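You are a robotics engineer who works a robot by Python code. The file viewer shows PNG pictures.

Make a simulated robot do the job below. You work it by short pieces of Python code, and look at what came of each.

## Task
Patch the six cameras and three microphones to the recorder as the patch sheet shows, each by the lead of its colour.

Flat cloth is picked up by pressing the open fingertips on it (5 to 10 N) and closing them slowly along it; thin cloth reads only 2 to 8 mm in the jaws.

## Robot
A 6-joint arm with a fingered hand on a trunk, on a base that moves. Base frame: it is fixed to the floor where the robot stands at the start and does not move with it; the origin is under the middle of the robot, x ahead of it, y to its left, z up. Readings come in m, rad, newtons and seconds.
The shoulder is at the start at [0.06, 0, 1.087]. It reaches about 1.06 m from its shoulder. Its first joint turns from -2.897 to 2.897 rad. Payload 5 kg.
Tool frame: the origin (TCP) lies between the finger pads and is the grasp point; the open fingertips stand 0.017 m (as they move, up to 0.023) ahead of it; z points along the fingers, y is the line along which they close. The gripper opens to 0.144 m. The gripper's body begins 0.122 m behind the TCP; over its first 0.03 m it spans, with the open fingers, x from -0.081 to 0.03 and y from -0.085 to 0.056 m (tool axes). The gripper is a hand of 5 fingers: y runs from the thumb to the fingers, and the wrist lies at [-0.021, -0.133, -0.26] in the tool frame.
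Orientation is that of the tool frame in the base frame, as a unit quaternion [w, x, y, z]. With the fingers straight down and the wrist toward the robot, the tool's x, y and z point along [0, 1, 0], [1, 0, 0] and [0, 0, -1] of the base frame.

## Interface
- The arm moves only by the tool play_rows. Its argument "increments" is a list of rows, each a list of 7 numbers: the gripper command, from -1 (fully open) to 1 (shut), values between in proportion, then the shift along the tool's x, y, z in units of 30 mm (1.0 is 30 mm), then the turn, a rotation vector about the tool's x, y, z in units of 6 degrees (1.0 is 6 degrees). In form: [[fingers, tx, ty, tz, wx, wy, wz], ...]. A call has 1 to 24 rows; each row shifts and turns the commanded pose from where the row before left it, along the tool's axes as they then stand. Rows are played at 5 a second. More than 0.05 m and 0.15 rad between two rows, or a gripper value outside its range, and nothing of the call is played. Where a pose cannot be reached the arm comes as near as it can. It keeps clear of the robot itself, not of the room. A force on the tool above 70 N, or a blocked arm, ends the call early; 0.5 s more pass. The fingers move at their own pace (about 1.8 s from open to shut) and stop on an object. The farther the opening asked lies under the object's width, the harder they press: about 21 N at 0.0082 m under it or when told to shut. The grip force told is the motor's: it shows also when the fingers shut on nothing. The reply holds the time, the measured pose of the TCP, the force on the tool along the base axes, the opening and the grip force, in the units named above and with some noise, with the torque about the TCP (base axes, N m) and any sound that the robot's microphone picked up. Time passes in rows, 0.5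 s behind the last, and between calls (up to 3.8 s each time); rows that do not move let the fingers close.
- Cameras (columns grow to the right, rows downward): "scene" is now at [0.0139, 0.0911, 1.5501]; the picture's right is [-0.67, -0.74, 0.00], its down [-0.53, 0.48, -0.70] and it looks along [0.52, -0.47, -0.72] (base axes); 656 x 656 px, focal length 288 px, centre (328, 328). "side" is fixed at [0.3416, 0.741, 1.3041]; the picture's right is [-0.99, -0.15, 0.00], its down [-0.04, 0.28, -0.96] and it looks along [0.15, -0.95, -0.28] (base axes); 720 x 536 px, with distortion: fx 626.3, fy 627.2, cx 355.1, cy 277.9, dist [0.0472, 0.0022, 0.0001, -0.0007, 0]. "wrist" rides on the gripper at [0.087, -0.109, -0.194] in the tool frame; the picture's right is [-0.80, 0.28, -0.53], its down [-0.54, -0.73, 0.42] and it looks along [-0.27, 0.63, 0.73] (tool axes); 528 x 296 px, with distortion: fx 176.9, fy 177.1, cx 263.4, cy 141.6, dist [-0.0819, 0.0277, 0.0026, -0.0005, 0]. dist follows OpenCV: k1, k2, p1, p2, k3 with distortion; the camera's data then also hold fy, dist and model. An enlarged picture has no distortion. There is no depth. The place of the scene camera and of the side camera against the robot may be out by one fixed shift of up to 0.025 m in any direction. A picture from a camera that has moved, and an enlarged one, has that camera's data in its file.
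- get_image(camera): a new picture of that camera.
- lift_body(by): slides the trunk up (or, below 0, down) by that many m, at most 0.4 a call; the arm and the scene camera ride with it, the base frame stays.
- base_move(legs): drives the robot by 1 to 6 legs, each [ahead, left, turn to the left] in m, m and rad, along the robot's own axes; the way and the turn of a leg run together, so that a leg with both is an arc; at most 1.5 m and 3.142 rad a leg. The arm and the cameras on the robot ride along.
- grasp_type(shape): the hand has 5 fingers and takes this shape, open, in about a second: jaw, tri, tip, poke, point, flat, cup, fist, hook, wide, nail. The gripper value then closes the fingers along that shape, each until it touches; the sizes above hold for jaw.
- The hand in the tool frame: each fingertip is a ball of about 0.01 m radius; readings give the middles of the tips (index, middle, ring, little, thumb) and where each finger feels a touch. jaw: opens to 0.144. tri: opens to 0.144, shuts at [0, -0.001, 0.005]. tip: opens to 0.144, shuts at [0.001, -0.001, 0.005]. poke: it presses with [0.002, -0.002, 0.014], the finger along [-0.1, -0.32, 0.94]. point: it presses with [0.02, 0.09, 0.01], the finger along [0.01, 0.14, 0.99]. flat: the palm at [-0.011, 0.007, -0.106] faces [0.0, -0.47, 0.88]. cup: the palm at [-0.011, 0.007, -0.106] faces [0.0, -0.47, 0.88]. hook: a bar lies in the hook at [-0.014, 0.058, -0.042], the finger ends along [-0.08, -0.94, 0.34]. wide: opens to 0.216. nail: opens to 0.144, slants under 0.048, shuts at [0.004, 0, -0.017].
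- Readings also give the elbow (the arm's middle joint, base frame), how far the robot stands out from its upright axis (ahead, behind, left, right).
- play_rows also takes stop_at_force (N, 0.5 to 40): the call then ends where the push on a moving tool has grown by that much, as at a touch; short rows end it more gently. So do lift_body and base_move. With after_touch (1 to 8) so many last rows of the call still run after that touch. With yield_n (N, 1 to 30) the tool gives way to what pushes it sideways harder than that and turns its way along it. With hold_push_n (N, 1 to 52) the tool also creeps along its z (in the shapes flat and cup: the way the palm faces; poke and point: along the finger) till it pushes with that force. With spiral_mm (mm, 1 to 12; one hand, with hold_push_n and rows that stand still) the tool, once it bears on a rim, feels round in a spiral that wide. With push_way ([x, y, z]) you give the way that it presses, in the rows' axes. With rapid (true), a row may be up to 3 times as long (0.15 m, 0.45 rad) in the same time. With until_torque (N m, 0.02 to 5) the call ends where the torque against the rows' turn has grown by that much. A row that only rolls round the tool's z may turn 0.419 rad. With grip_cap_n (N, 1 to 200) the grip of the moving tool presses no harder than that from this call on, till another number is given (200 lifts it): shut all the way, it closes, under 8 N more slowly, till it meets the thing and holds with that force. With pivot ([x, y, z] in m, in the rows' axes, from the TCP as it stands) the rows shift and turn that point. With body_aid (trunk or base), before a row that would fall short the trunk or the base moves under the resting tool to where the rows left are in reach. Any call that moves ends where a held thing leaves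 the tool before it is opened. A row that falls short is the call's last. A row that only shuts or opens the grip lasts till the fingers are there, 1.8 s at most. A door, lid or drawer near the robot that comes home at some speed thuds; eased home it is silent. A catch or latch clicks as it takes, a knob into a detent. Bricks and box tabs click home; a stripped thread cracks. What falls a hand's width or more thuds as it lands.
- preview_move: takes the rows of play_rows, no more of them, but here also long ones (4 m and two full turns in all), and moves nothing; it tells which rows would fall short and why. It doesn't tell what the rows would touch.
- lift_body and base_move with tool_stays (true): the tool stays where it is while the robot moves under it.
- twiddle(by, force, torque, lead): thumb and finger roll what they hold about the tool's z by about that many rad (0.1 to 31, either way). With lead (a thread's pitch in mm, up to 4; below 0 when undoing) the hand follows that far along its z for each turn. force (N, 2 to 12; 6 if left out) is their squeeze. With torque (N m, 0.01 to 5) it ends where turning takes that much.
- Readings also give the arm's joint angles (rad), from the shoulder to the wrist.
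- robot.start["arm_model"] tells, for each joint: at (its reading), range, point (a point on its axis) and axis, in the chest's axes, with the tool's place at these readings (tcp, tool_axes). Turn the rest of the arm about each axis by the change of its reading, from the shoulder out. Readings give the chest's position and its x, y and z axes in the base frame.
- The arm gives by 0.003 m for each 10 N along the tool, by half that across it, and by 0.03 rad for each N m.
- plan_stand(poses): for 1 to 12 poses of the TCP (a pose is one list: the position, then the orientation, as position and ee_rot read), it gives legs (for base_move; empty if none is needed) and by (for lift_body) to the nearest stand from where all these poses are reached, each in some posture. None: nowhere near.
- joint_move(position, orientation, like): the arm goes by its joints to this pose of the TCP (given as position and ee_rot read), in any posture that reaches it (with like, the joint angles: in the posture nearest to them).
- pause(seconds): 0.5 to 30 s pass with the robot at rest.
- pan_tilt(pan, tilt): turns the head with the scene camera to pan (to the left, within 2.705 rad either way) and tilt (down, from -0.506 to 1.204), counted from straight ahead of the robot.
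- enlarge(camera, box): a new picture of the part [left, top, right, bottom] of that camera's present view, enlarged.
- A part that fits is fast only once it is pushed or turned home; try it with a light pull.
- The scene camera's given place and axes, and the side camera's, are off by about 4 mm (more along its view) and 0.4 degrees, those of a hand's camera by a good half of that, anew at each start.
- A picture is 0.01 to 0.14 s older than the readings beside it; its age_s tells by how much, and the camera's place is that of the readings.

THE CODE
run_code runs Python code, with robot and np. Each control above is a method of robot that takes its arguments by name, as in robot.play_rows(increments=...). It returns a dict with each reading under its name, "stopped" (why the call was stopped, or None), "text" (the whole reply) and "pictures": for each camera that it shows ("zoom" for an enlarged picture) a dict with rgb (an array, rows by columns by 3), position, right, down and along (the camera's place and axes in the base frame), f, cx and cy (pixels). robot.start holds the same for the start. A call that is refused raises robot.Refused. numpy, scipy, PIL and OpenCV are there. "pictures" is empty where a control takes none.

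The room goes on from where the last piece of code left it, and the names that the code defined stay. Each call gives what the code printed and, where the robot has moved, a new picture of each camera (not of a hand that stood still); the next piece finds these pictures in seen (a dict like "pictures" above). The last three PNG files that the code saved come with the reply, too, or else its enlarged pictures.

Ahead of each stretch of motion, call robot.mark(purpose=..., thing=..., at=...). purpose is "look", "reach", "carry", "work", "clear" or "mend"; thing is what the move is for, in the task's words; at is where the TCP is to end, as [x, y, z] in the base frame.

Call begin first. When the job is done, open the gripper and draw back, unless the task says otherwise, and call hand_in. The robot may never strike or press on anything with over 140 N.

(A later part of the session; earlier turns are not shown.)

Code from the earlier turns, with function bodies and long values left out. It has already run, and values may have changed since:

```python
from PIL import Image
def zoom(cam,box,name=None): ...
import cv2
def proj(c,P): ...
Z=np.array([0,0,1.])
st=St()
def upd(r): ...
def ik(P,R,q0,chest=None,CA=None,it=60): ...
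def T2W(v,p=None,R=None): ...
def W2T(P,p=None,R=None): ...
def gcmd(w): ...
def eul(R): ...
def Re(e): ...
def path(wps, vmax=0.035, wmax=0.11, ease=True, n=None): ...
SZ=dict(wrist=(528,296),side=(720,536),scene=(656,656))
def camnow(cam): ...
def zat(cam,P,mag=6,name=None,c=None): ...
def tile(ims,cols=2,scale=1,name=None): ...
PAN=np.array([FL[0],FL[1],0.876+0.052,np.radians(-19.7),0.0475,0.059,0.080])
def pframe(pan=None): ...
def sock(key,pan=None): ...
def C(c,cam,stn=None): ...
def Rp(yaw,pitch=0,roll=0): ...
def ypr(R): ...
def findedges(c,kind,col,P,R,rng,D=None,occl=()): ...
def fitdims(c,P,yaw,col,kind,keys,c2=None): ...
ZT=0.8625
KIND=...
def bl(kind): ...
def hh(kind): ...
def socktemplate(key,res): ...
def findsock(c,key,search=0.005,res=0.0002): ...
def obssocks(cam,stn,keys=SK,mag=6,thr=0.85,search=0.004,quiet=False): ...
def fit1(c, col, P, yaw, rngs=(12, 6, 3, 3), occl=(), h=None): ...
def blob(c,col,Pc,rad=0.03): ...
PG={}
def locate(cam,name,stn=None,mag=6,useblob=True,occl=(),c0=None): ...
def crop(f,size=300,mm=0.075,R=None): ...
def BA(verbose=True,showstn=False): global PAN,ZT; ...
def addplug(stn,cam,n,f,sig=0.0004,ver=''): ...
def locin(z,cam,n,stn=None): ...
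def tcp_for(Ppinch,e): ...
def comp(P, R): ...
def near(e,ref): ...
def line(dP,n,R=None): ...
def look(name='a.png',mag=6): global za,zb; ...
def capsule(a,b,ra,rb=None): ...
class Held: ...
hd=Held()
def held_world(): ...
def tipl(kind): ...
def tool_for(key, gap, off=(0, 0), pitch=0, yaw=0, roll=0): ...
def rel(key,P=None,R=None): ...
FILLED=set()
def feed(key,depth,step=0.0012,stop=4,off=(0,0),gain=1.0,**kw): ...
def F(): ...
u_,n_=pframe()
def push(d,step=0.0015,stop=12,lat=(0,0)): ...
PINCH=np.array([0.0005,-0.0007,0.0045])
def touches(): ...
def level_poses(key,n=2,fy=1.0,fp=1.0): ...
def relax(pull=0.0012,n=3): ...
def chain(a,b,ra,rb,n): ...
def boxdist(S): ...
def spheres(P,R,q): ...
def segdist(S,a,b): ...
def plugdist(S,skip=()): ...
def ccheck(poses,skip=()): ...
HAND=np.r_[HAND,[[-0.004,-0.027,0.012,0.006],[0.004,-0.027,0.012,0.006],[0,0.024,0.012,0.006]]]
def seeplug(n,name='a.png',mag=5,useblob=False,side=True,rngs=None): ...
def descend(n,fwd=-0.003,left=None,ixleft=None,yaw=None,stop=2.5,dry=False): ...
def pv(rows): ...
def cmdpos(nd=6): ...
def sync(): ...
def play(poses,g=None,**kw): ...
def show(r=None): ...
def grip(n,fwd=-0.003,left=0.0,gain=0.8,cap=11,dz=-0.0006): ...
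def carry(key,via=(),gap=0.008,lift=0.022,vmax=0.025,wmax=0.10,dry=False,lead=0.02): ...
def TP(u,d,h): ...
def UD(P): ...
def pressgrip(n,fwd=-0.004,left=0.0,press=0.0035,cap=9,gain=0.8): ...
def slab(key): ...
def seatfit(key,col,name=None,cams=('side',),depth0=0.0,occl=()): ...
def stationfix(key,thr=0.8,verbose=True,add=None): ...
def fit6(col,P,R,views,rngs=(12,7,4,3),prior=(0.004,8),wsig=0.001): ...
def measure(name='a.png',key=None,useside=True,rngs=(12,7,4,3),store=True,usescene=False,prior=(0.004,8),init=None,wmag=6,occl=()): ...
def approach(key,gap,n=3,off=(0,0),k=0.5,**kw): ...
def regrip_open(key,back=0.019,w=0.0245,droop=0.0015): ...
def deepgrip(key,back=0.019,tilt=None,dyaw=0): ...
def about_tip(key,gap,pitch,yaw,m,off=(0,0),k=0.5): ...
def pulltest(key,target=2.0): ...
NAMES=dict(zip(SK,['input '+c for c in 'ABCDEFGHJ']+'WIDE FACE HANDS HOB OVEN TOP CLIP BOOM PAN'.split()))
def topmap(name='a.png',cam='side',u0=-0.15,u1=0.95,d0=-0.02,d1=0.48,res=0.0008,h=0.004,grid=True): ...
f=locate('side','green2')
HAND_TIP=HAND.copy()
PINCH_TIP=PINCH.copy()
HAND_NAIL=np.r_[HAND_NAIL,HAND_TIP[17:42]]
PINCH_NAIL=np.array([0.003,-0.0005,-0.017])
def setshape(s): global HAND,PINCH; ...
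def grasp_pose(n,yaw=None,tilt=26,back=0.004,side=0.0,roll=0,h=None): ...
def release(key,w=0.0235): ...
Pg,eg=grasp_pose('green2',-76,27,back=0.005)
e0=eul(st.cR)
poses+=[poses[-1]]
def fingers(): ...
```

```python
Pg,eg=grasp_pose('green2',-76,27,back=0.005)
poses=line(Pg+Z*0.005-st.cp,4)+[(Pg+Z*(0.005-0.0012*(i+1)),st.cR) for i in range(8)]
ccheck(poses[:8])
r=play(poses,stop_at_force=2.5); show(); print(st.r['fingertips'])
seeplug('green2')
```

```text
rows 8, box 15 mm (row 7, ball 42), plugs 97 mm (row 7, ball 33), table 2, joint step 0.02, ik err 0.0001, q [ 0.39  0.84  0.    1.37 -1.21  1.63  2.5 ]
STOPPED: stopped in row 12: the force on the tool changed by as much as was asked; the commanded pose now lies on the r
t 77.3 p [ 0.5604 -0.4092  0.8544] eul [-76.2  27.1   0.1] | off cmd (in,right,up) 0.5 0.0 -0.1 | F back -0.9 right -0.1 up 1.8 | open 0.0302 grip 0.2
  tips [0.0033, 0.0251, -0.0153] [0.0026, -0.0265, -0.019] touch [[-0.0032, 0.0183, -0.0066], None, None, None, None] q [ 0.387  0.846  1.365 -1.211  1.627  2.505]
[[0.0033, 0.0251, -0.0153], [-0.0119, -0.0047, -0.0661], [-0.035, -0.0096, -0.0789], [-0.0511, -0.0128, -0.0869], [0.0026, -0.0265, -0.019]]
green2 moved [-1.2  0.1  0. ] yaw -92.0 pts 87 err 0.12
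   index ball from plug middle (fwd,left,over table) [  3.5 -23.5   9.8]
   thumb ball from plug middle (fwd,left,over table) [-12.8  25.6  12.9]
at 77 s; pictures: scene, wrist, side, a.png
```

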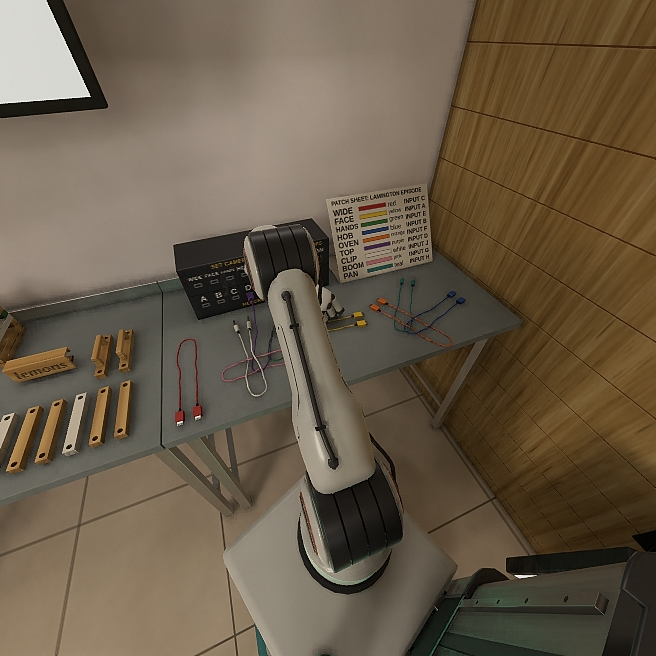

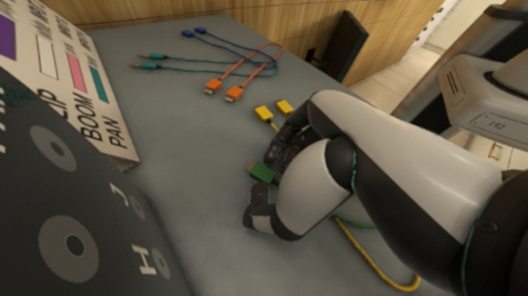

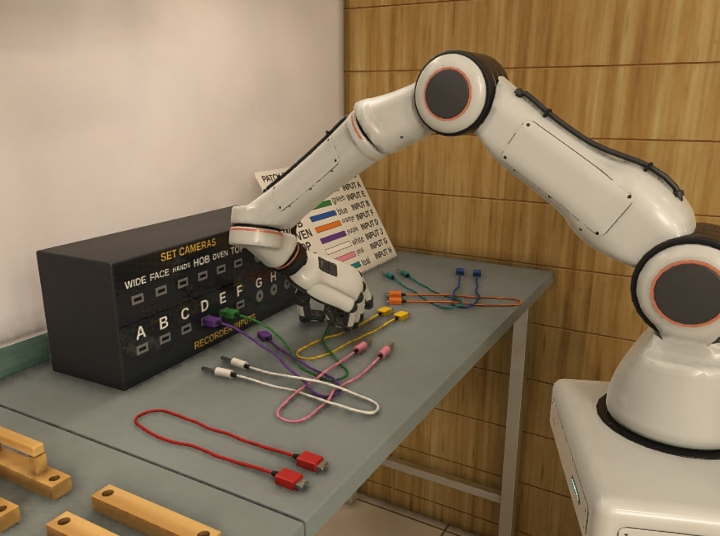

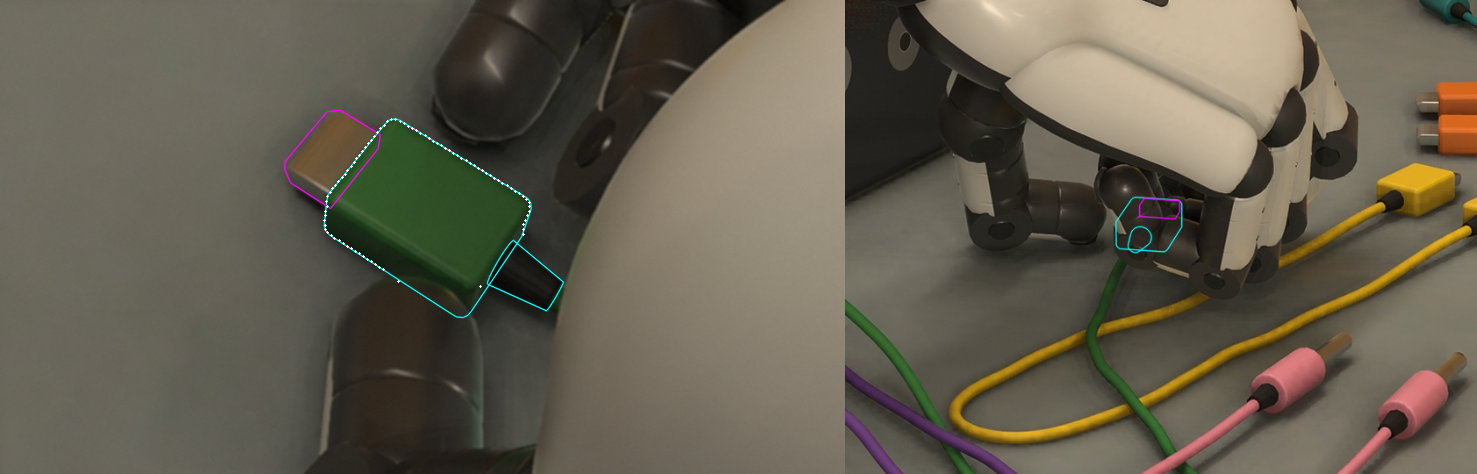

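```python
def nailgrip(n,fwd=-0.003,left=0.0,dyaw=0,droll=0,dz=-0.0008,cap=200,gain=0.9):
    Pc,y=PG[n]; R=Rp(y); bi=R.T@(T2W(st.r['fingertips'][0])-Pc); bt=R.T@(T2W(st.r['fingertips'][4])-Pc)
    d=gain*R@[fwd-(bi[0]+bt[0])/2,left-(bi[1]+bt[1])/2,0]+Z*dz; e=eul(st.cR); Q=Re(e+[dyaw,0,droll])
    print('shift',(d*1000).round(1)); pose=(st.cp+st.cR@PINCH+d-Q@PINCH,Q); ccheck([pose])
    r=play([pose]*3,[st.g,1,1],grip_cap_n=cap); show()
    hd.col=n[:-1]; P=Pc+R@[bl(KIND[hd.col])/2,0,0]; hd.p=W2T(P); hd.R=st.R.T@R
TILT=27
nailgrip('green2',fwd=-0.003,dyaw=-5,droll=-1.5,dz=-0.001,cap=15)
P,R=measure(useside=False); touches(); print(ypr(R),P)
```

```text
shift [-1.  -1.4 -1. ]
rows 1, box 4 mm (row 0, ball 42), plugs 88 mm (row 0, ball 33), table 0, joint step 0.13, ik err 0.0000, q [ 0.39  0.91  0.    1.26 -1.23  1.76  2.47]
t 78.5 p [ 0.5589 -0.4103  0.8532] eul [-81.   27.2  -1.6] | off cmd (in,right,up) 0.7 -0.5 -0.4 | F back -0.7 right -0.7 up 3.5 | open 0.0169 grip 15.4
  tips [0.0038, 0.0169, -0.0155] [0.004, -0.0208, -0.0198] touch [[0.0041, 0.0099, -0.0164], None, None, None, [0.0015, -0.0148, -0.0165]] q [ 0.393  0.913  1.253 -1.232  1.765  2.468]
plug in tool [16.8  3.2 -3.3] ypr in grip [-6.8  0.2  1.3] pts [66] err mm 0.02 wrist shift [0.  0.  0.1]
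 finger 0 in plug frame: touch [-16.3  -8.5   6.2] ball [-15.4 -15.5   5.4]
 finger 4 in plug frame: touch [-21.6  15.7   4.5] ball [-21.5  21.8   8.5]
[-88.4947   0.5246  -0.0459] [ 0.5579 -0.424   0.8639]
at 78 s; pictures: scene, wrist, side, a.png
```

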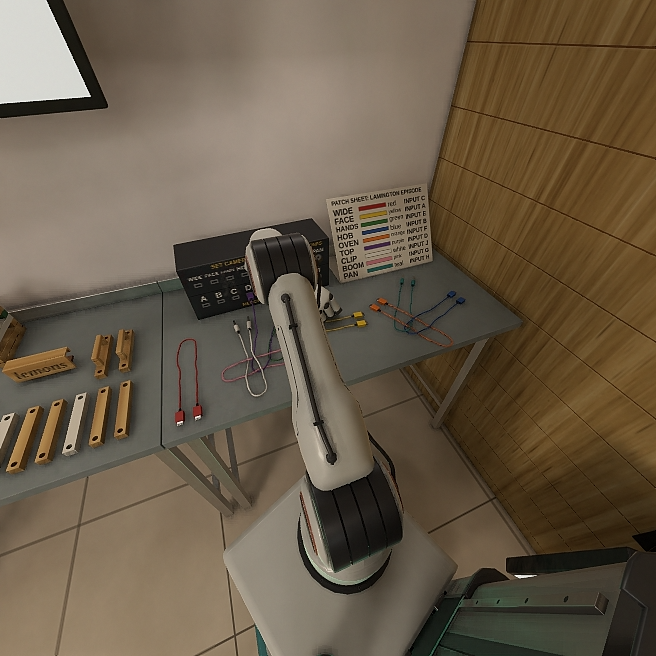

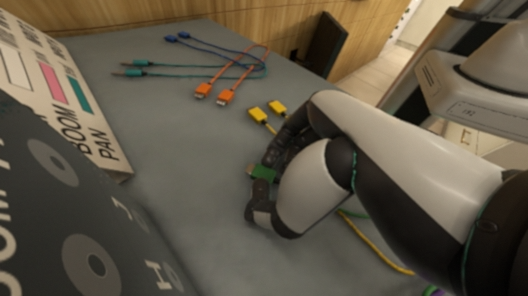

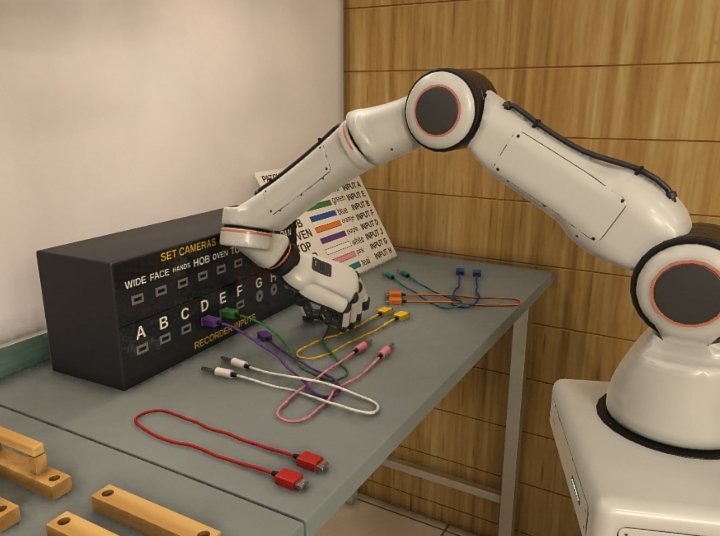

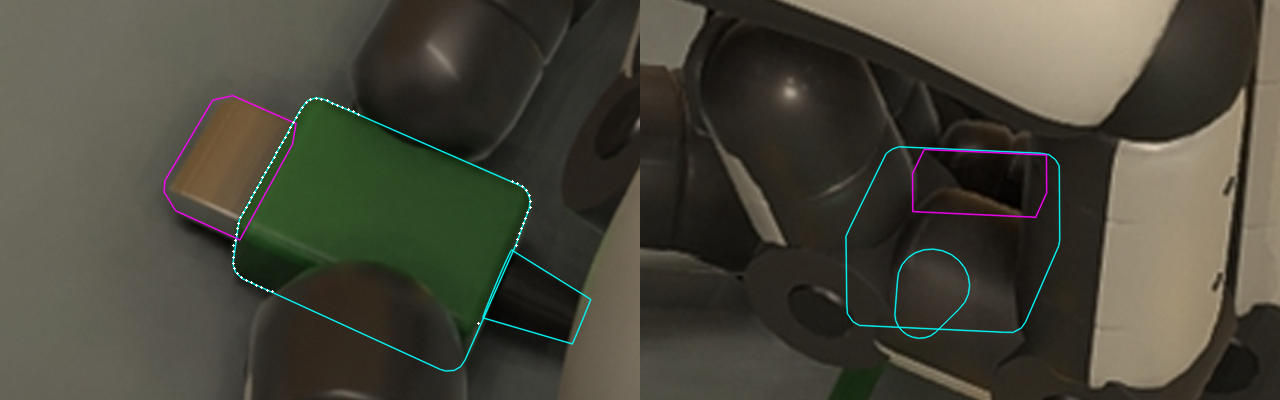

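```python
P,R=held_world(); c=hd.last[2]; d=P-c['position']; P=P+d*(ZT+0.006-P[2])/d[2]; hd.p=W2T(P)
robot.mark(purpose='carry',thing='green lead to HANDS',at=list(tool_for('U3',-0.010)[0]))
carry('U3',via=[(TP(0.30,0.125,0.095),[-48,27,0])],gap=0.010,vmax=0.028)
P,R=measure(key='U3'); touches()
```

```text
rows 19, box 8 mm (row 0, ball 42), plugs 71 mm (row 18, ball 10), table 6, joint step 0.09, ik err 0.0001, q [ 0.01  0.48  0.    1.64 -1.27  1.15  2.16]
t 82.8 p [ 0.7343 -0.175   0.9815] eul [-11.7  26.8  -1.6] | off cmd (in,right,up) 0.6 1.8 -0.9 | F back -0.4 right -0.0 up 1.1 | open 0.0139 grip 6.9
  tips [0.0045, 0.0156, -0.0147] [0.0033, -0.0201, -0.0183] touch [[0.0047, 0.0087, -0.015], None, None, None, [0.0032, -0.0121, -0.0165]] q [ 0.017  0.483  1.634 -1.271  1.143  2.159]
station fix [-0.5  0.1  1.2 -0.2  0.4  0.3] ['L1', 'L2', 'L3', 'U1', 'U2', 'U5'] []
plug in tool [16.3  0.  -4. ] ypr in grip [-4.9  1.4  3.1] pts [68, 39] err mm 0.06 wrist shift [ 0.2 -0.   0.3]
tip vs U3: right -0.6 up -2.0 gap 10.2 mm | yaw 1.7 pitch 1.3 roll 1.7
 finger 0 in plug frame: touch [-14.4  -9.7   5.4] ball [-13.9 -16.6   5.4]
 finger 4 in plug frame: touch [-18.2  10.9   5. ] ball [-19.6  18.9   6.3]
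at 83 s; pictures: scene, wrist, side, a.png
```

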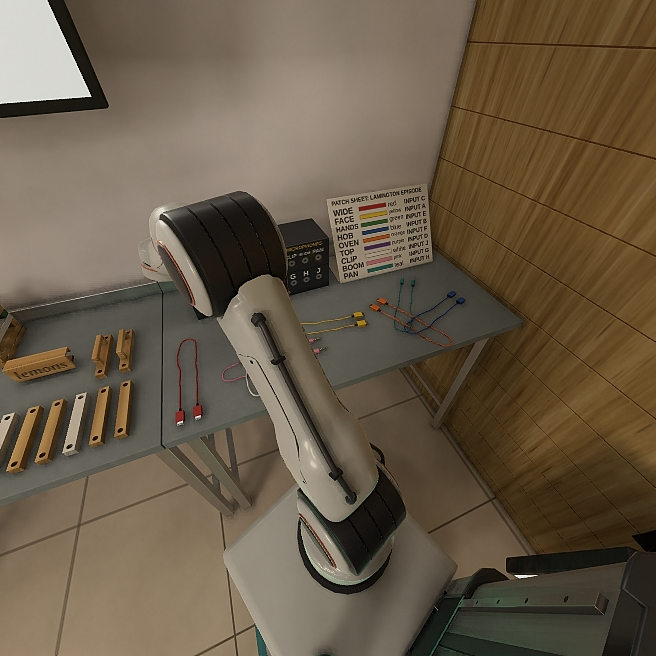

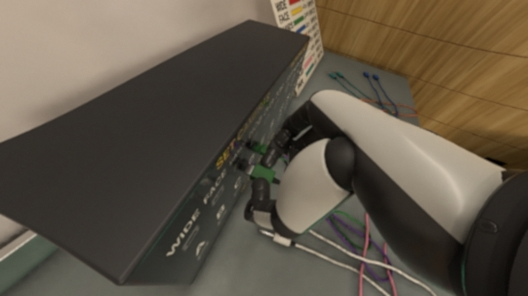

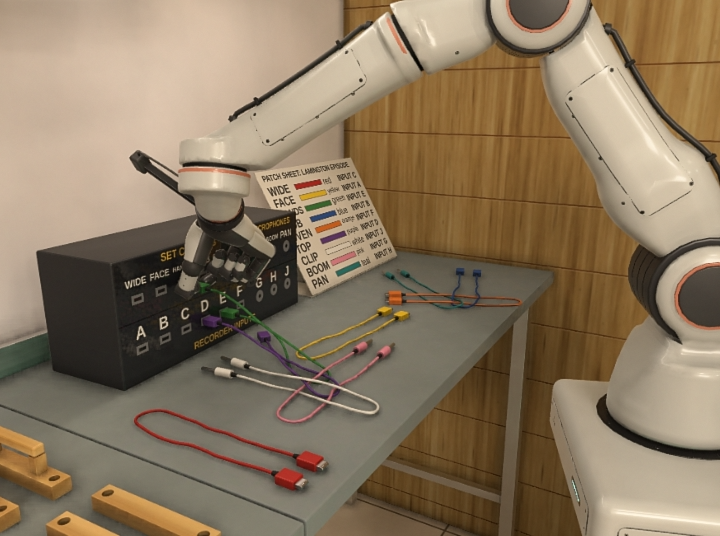

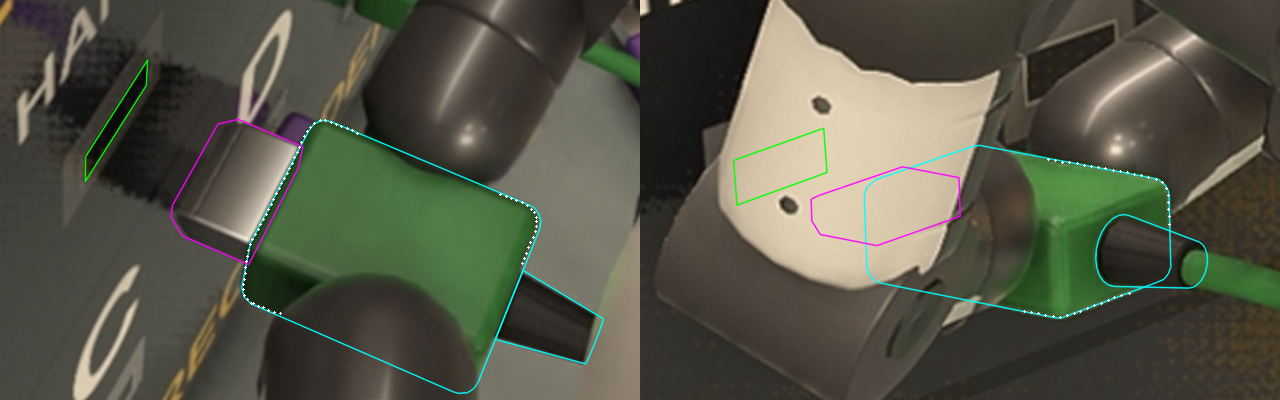

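```python
robot.mark(purpose='work',thing='push green plug into HANDS',at=list(tool_for('U3',-0.010)[0]))
approach('U3',0.0025,3); show(); rel('U3'); P,R=measure(key='U3')
```

```text
t 83.9 p [ 0.7415 -0.1767  0.9827] eul [-12.6  25.2  -3.3] | off cmd (in,right,up) 0.3 -0.1 -1.8 | F back 0.0 right -0.1 up 0.4 | open 0.0139 grip 6.7
  tips [0.0045, 0.0156, -0.0147] [0.0033, -0.0201, -0.0183] touch [[0.005, 0.0093, -0.0148], None, None, None, [0.003, -0.0124, -0.0181]] q [ 0.007  0.531  1.557 -1.281  1.232  2.101]
tip vs U3: right -1.0 up -1.4 gap 2.5 mm | yaw 0.1 pitch -0.0 roll -0.0
station fix [ 0.6  0.7 -0.2  1.2 -0.8  0.8] ['U1', 'U2', 'U5'] []
plug in tool [16.2  0.3 -4.9] ypr in grip [-4.9  1.7  3.1] pts [68, 44] err mm 0.05 wrist shift [0.3 0.1 0.3]
tip vs U3: right -0.7 up -0.6 gap 3.0 mm | yaw 0.1 pitch 0.2 roll -0.1
at 84 s; pictures: scene, wrist, side, a.png
```

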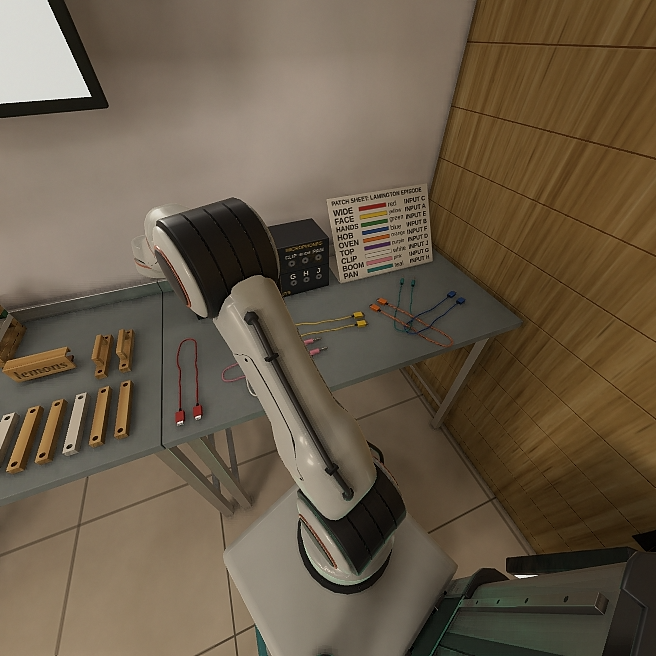

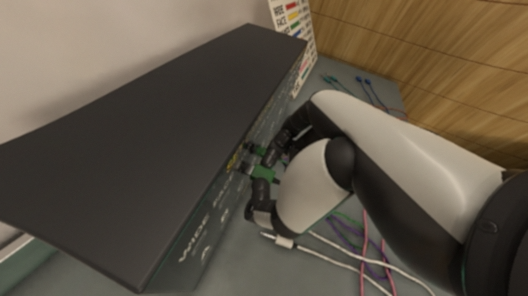

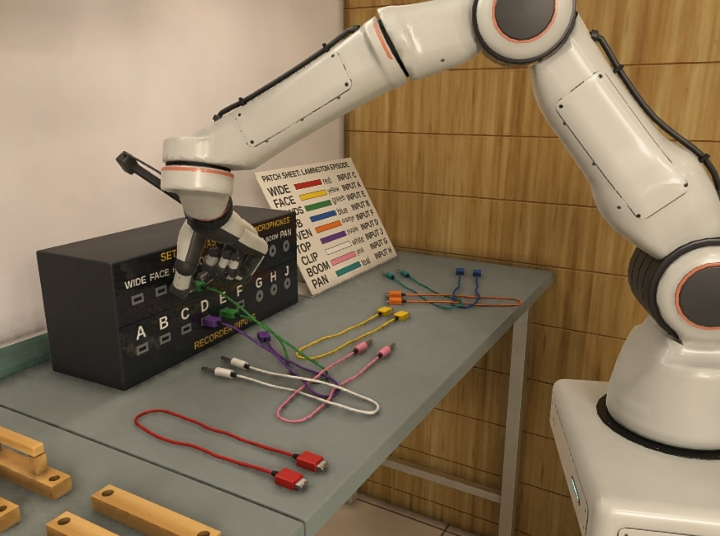

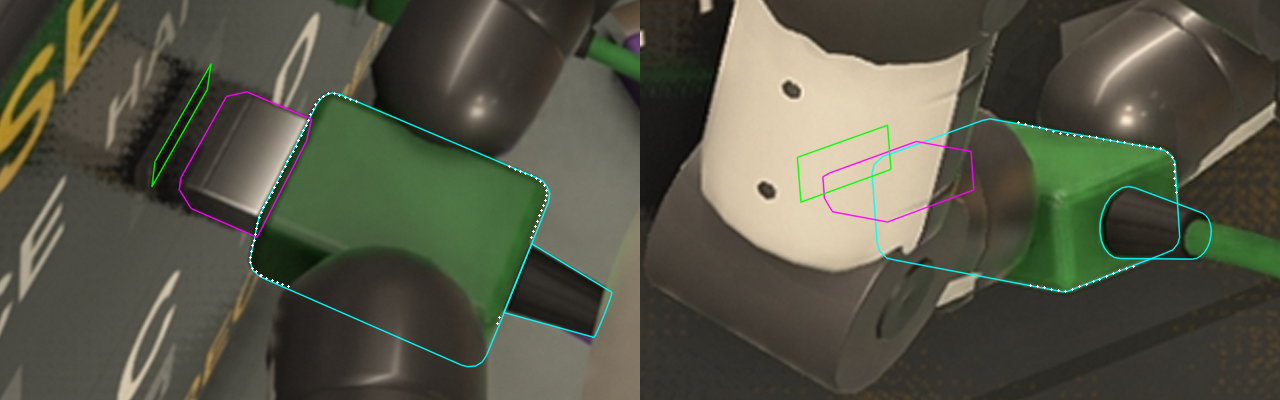

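```python
r=feed('U3',0.0065,step=0.002,stop=9,off=(-0.0002,-0.0002),gain=0.7,grip_cap_n=200); show(); rel('U3'); P,R=measure(key='U3'); touches()
```

```text
t 85.6 p [ 0.7508 -0.1803  0.9861] eul [-12.7  25.4  -3.3] | off cmd (in,right,up) 0.8 -0.0 1.3 | F back 6.2 right 1.0 up 1.2 | open 0.014 grip 21.0
  tips [0.0034, 0.0163, -0.0155] [0.0027, -0.0196, -0.0199] touch [[0.0025, 0.0091, -0.0137], None, None, None, [0.0001, -0.0112, -0.0161]] q [ 0.014  0.55   1.522 -1.278  1.239  2.084]
tip vs U3: right -0.2 up 2.8 gap -7.0 mm | yaw -0.0 pitch 0.4 roll -0.0
station fix [ 0.5 -0.3  0.2 -0.4 -0.6 -0. ] ['U1', 'U2'] []
plug in tool [12.3  0.2 -4.3] ypr in grip [-2.2 -1.6  1.7] pts [67, 45] err mm 0.07 wrist shift [0.5 0.1 0.2]
tip vs U3: right -0.5 up 0.0 gap -3.7 mm | yaw 2.6 pitch -3.1 roll -1.3
 finger 0 in plug frame: touch [-12.8  -9.3   3.8] ball [-12.6 -16.4   6.1]
 finger 4 in plug frame: touch [-16.8  10.9   4.2] ball [-16.7  19.4   8.5]
at 86 s; pictures: scene, wrist, side, a.png
```

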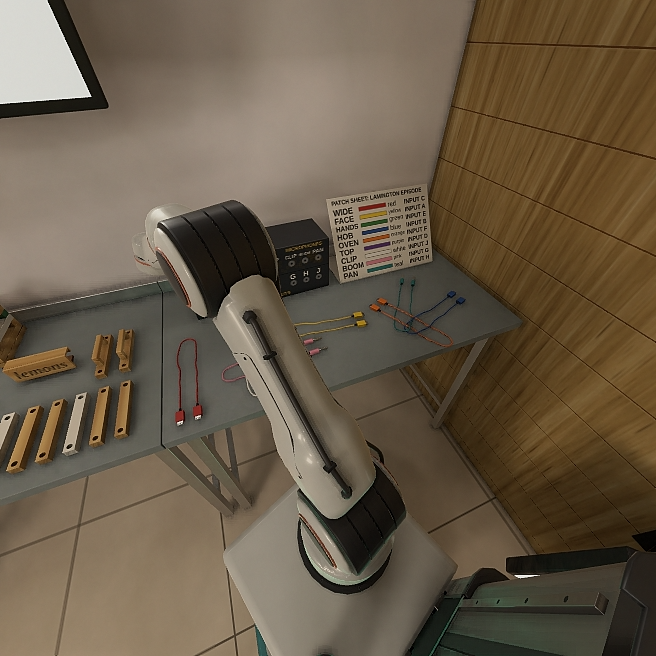

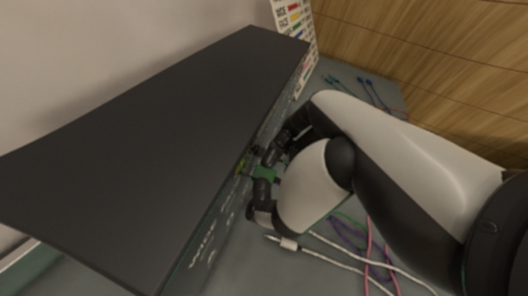

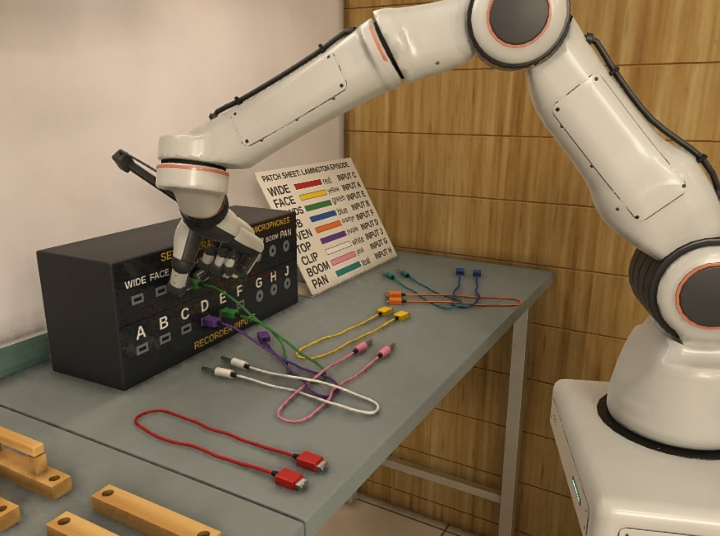

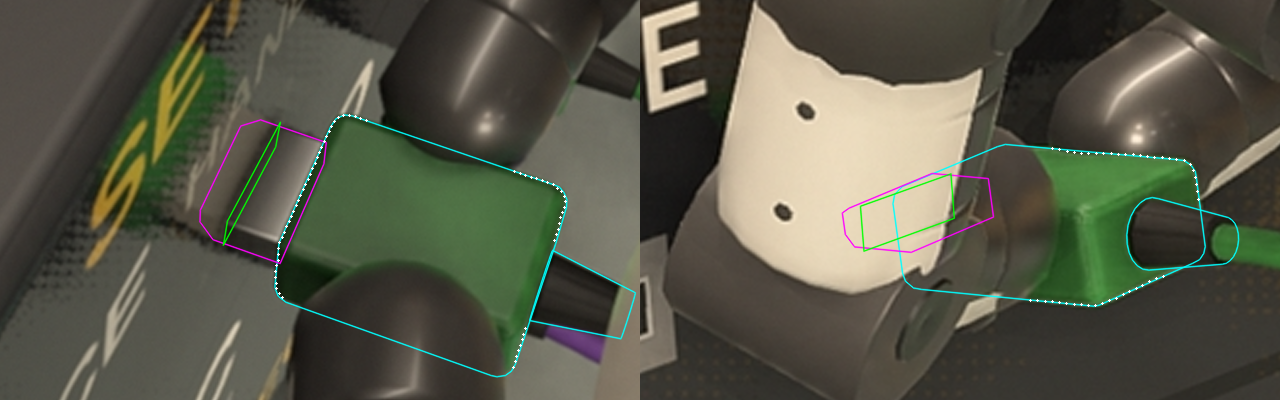

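```python
p_=st.cp.copy(); poses=[(p_-Z*0.003-u_*0.0007+n_*0.001,st.cR)]
poses+=[(poses[0][0]+(n_*0.004-u_*0.0005-Z*0.0002)*(i+1),st.cR) for i in range(3)]
r=play(poses,stop_at_force=20); show(); rel('U3'); P,R=measure(key='U3',rngs=(20,10,5,3)); touches()
```

```text
HEARD snap
t 86.8 p [ 0.756  -0.1812  0.9837] eul [-13.1  25.5  -3.1] | off cmd (in,right,up) -7.0 1.3 2.5 | F back 17.9 right 5.0 up 4.4 | open 0.0147 grip 20.8
  tips [0.0034, 0.0163, -0.0155] [0.0028, -0.0191, -0.0188] touch [[0.0018, 0.009, -0.0126], None, None, None, [0.0005, -0.0117, -0.014]] q [ 0.016  0.579  1.485 -1.274  1.244  2.079]
tip vs U3: right -1.2 up -2.3 gap -8.9 mm | yaw 2.2 pitch -3.0 roll -1.1
station fix [0. 0. 0. 0. 0. 0.] [] []
plug in tool [13.7  0.8 -5.3] ypr in grip [-3.   1.3  1.3] pts [26, 48] err mm 0.03 wrist shift [ 0.2  0.1 -0. ]
tip vs U3: right -0.6 up -0.3 gap -9.8 mm | yaw 1.6 pitch -0.0 roll -1.5
 finger 0 in plug frame: touch [-13.4  -8.9   1.6] ball [-12.9 -16.1   5.1]
 finger 4 in plug frame: touch [-16.3  11.7   1.9] ball [-16.7  19.2   7. ]
at 87 s; pictures: scene, wrist, side, a.png
```

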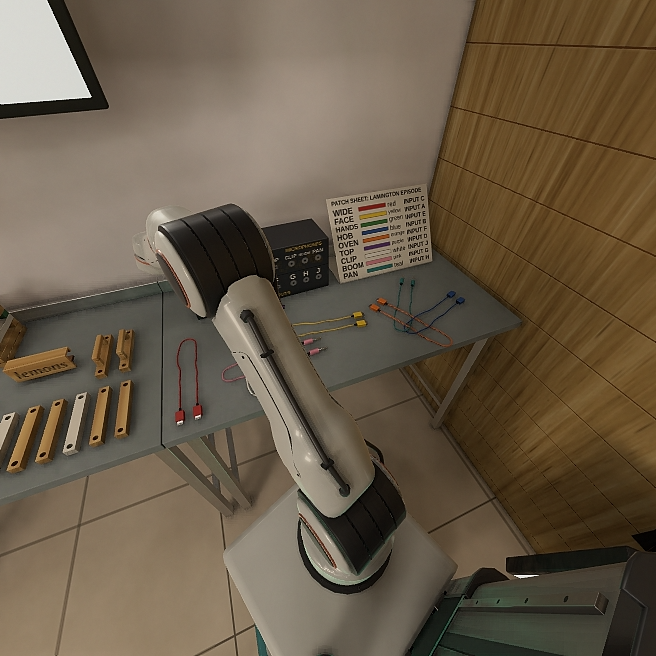

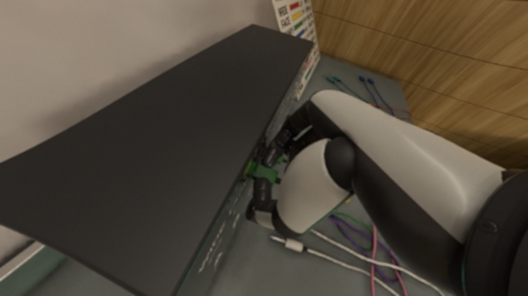

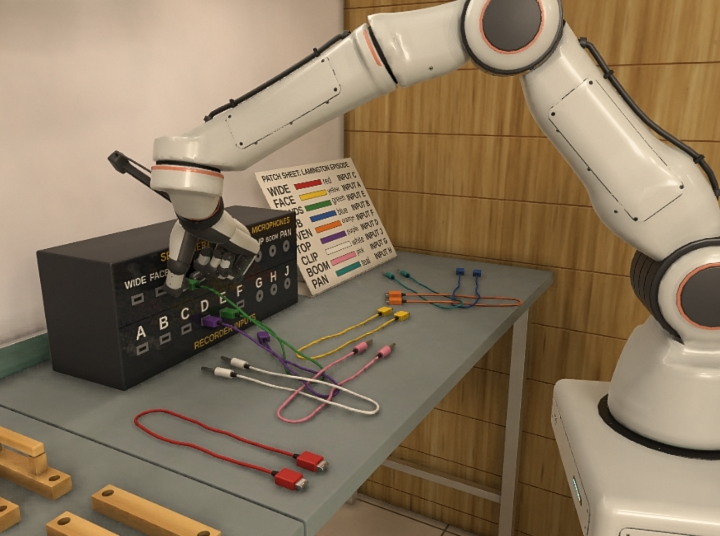

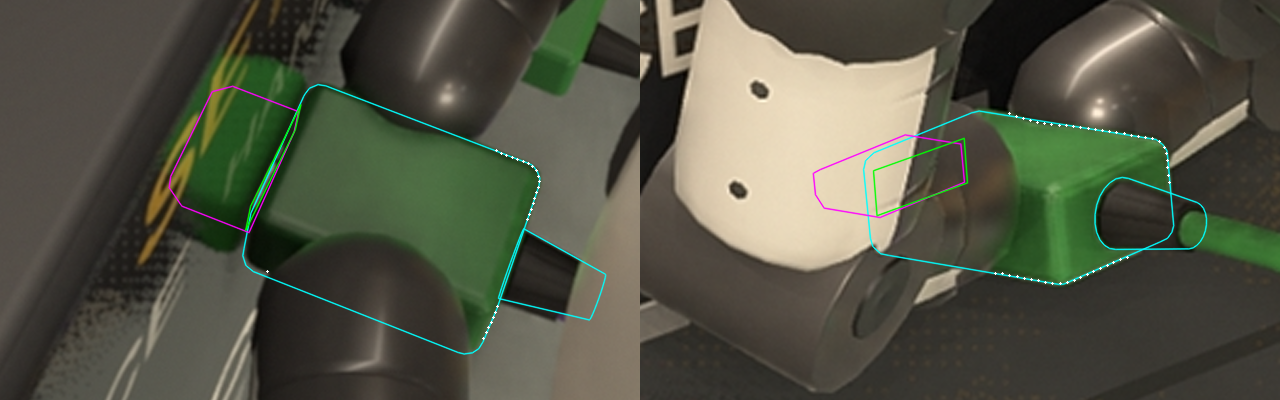

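```python
pulltest('U3'); 
release('U3',0.028); show()
f=locate('side','purple2'); PG['purple2']=[f['Pc'],f['yaw']]; print(UD(f['Pc']),f['yaw'])
zoom('side',[170,260,410,430],'b.png');
```

```text
t 87.9 p [ 0.7548 -0.1807  0.9829] eul [-12.7  25.3  -3.2] | off cmd (in,right,up) 3.1 0.2 0.9 | F back -5.6 right 2.7 up 1.7 | open 0.0131 grip 21.4
  tips [0.0034, 0.0163, -0.0155] [0.0043, -0.0201, -0.0185] touch [[0.0034, 0.0088, -0.0142], None, None, None, [0.0021, -0.0112, -0.0151]] q [ 0.014  0.562  1.508 -1.278  1.236  2.084]
t 90.7 p [ 0.7544 -0.1809  0.9831] eul [-12.7  25.2  -3.2] | off cmd (in,right,up) 2.8 0.5 1.1 | F back -0.9 right -0.2 up 0.3 | open 0.0281 grip 0.1
  tips [0.0026, 0.0241, -0.0156] [0.0028, -0.0256, -0.0172] touch None q [ 0.016  0.564  1.504 -1.278  1.237  2.079]
[0.2837 0.0474 0.006 ] -63.56645869486879
at 91 s; pictures: scene, wrist, side, b.png
```

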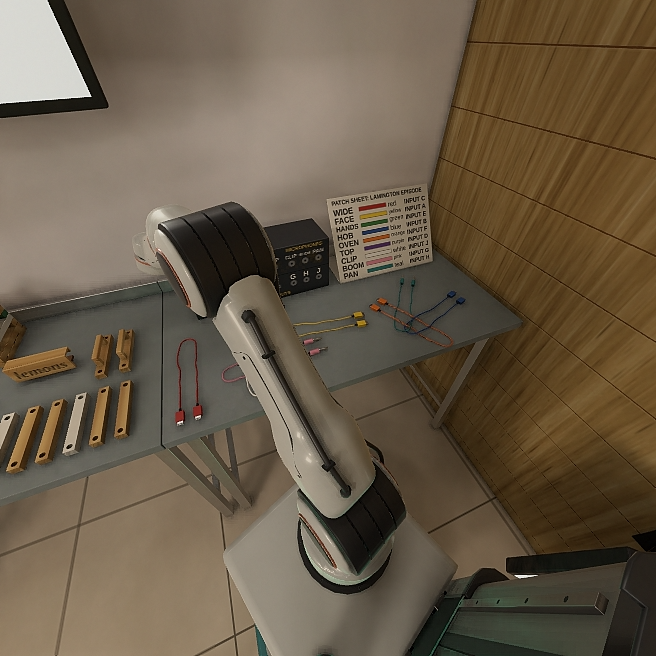

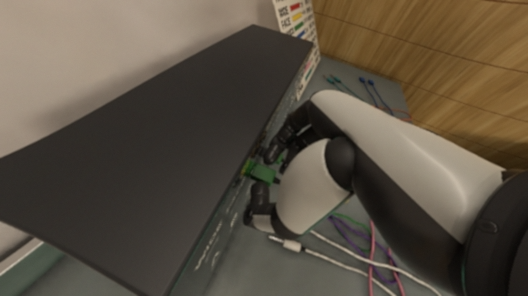

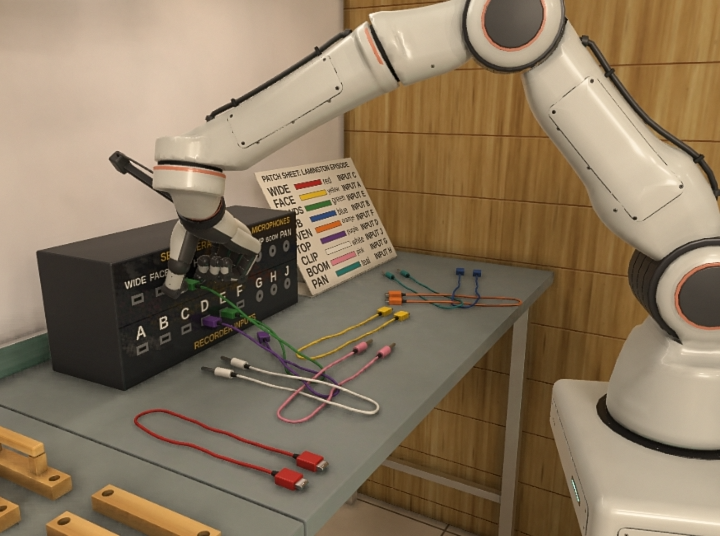

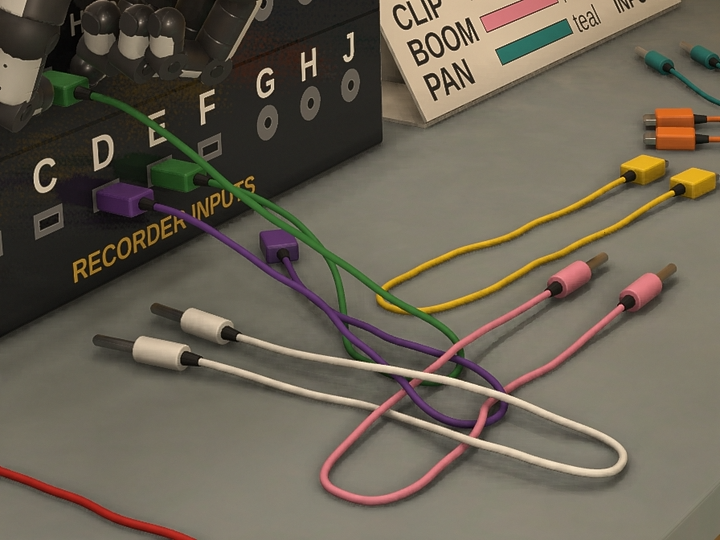

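```python
Pg,eg=grasp_pose('purple2',-35,28,back=0.003,h=0.0118); zt_=Re(eg)[:,2]
robot.mark(purpose='reach',thing='purple lead, second plug',at=list(Pg))
e0=eul(st.cR); hov=Pg-zt_*0.022
poses=path([(st.cp-n_*0.008+Z*0.02,e0),(TP(0.25,0.075,0.135),[-22,27,0]),(hov+u_*0.05-n_*0.012+Z*0.035,eg),(hov+u_*0.028-n_*0.003+Z*0.002,eg),(hov,eg)],vmax=0.028,wmax=0.11); ccheck(poses); ccheck([(Pg,Re(eg))])
r=play(poses,[st.g]*2+[gcmd(0.036)]*(len(poses)-2)); show()
seeplug('purple2'); seatfit('U3','green','b.png');
```

```text
rows 15, box 12 mm (row 0, ball 10), plugs 3 mm (row 0, ball 10), table 21, joint step 0.08, ik err 0.0000, q [ 0.19  0.66  0.    1.65 -1.31  1.16  2.48]
rows 1, box 13 mm (row 0, ball 42), plugs 3 mm (row 0, ball 5), table 1, joint step 0.42, ik err 0.0000, q [ 0.2   0.71  0.    1.61 -1.32  1.15  2.5 ]
t 94.2 p [ 0.6685 -0.3059  0.8736] eul [-35.4  27.7   0.5] | off cmd (in,right,up) 2.1 1.9 -0.9 | F back 0.4 right 3.5 up 1.2 | open 0.035 grip 0.2
  tips [0.0026, 0.0274, -0.0164] [0.0034, -0.0272, -0.0179] touch None q [ 0.201  0.665  1.637 -1.304  1.157  2.473]
Traceback (most recent call last):
  File "code69", line 7, in <module>
    seeplug('purple2'); seatfit('U3','green','b.png');
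    ~~~~~~~^^^^^^^^^^^
  File "code39", line 14, in seeplug
    P,yaw,E,e=fit1(c,col,Pc+Rp(yaw)@[bl(kind)/2,0,0],yaw,rngs or (12,7,4,3),th+ix); Pc2=P-Rp(yaw)@[bl(kind)/2,0,0]
    ^^^^^^^^^
TypeError: cannot unpack non-iterable NoneType object
at 94 s; pictures: scene, wrist, side, 760_zoom.png
```

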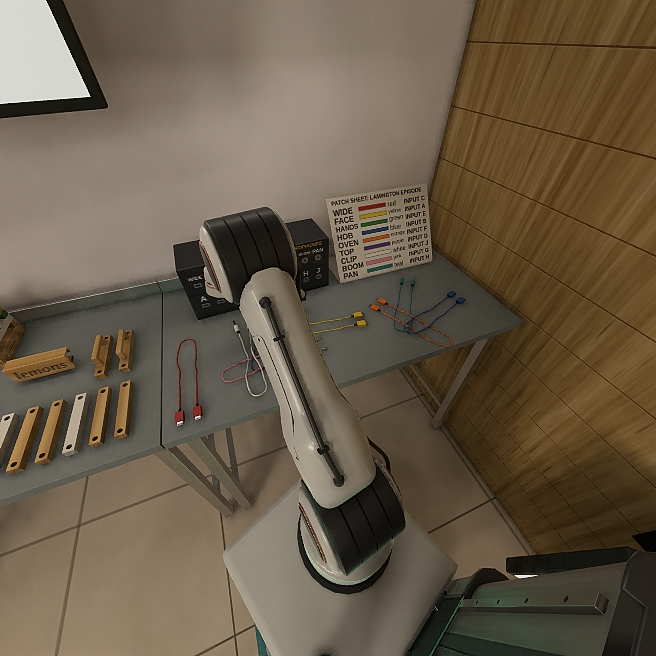

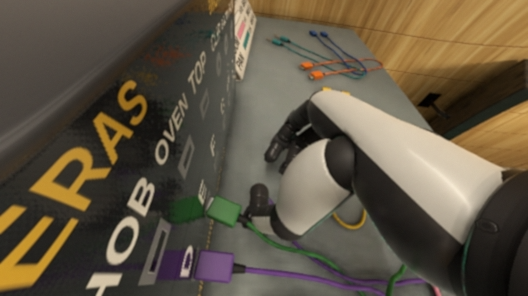

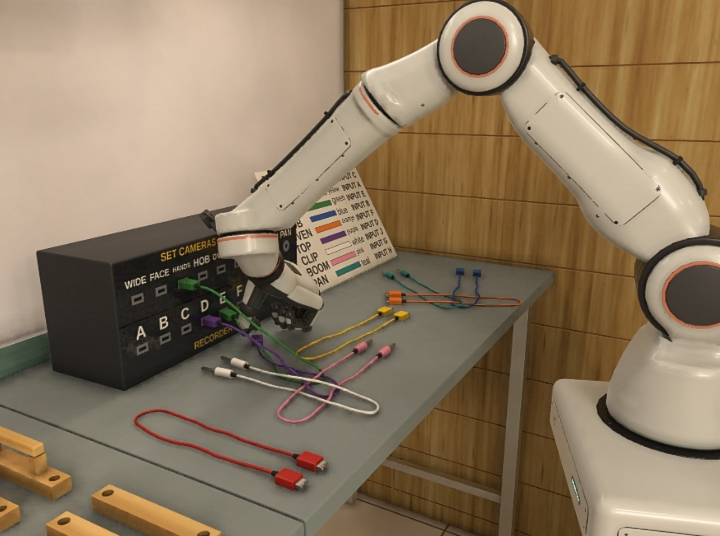

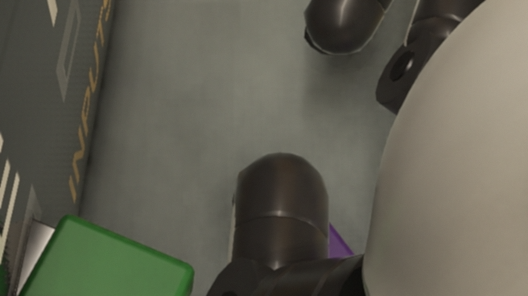

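```python
z_=zoom('side',[190,285,300,370],'a.png'); z2_=zat('wrist',sock('L5')-n_*0.04,3.5); tile([z2_],1,2,'b.png')
seatfit('L5','green','c.png',cams=('wrist',),depth0=0.003)
```

```text
L5 green gap to panel 3.2 mm, right -0.8 up -2.0, yaw -19.3 pitch 2.8 roll 1.0 [143]
at 94 s; pictures: a.png, b.png, c.png
```

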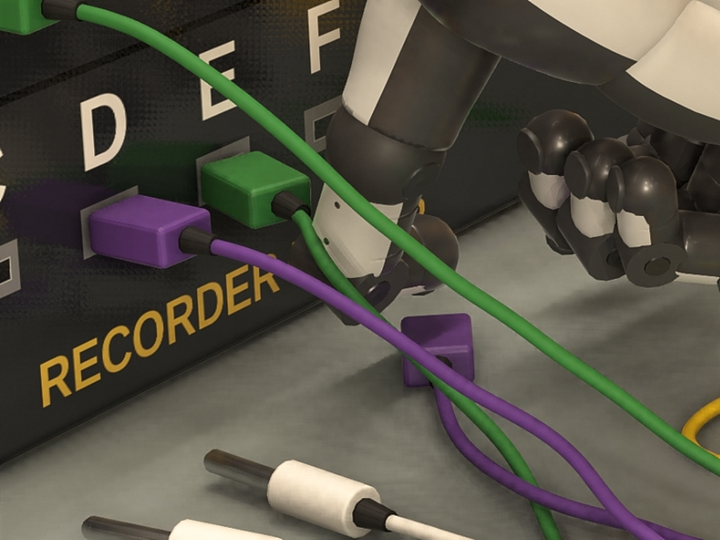

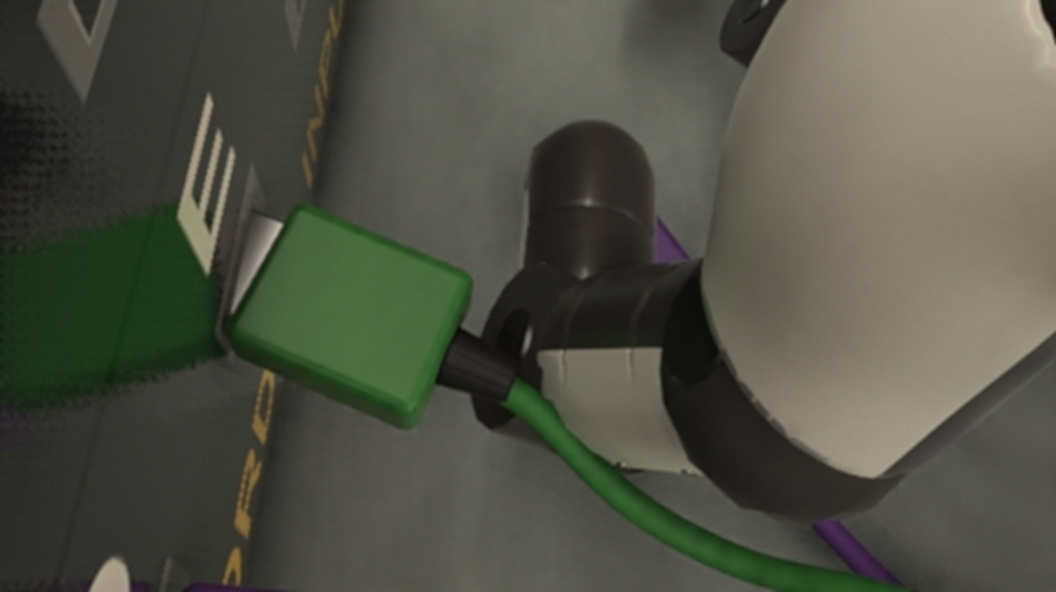

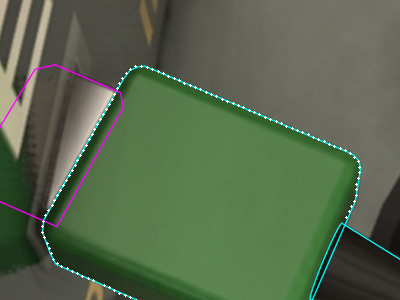

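```python
robot.mark(purpose='mend',thing='take the thumb off the green lead at input E',at=list(st.p+u_*0.025-n_*0.008))
r=play(path([(st.cp+u_*0.025-n_*0.008,eul(st.cR))],vmax=0.01)); show()
a_=seatfit('L5','green',cams=('side','wrist'),depth0=0.001); b_=seatfit('L4','purple',cams=('side','wrist'))
z_=zoom('side',[190,285,300,370],'a.png'); z2_=zat('wrist',sock('L5')-n_*0.03,3.5); tile([z2_],1,2,'b.png');
```

```text
t 95.7 p [ 0.6532 -0.3245  0.8739] eul [-35.   27.8   0.2] | off cmd (in,right,up) 1.7 -0.5 -0.6 | F back 1.0 right -0.3 up -0.1 | open 0.0368 grip 0.0
  tips [0.0026, 0.0274, -0.0164] [0.0017, -0.0304, -0.0176] touch None q [ 0.241  0.641  1.682 -1.325  1.117  2.487]
L5 green gap to panel 3.7 mm, right -1.5 up -0.3, yaw -19.7 pitch 1.8 roll -0.8 [84, 141]
L4 purple gap to panel 1.4 mm, right -0.7 up 0.4, yaw -4.4 pitch -1.5 roll 0.2 [90, 54]
at 96 s; pictures: scene, wrist, side, a.png, b.png
```

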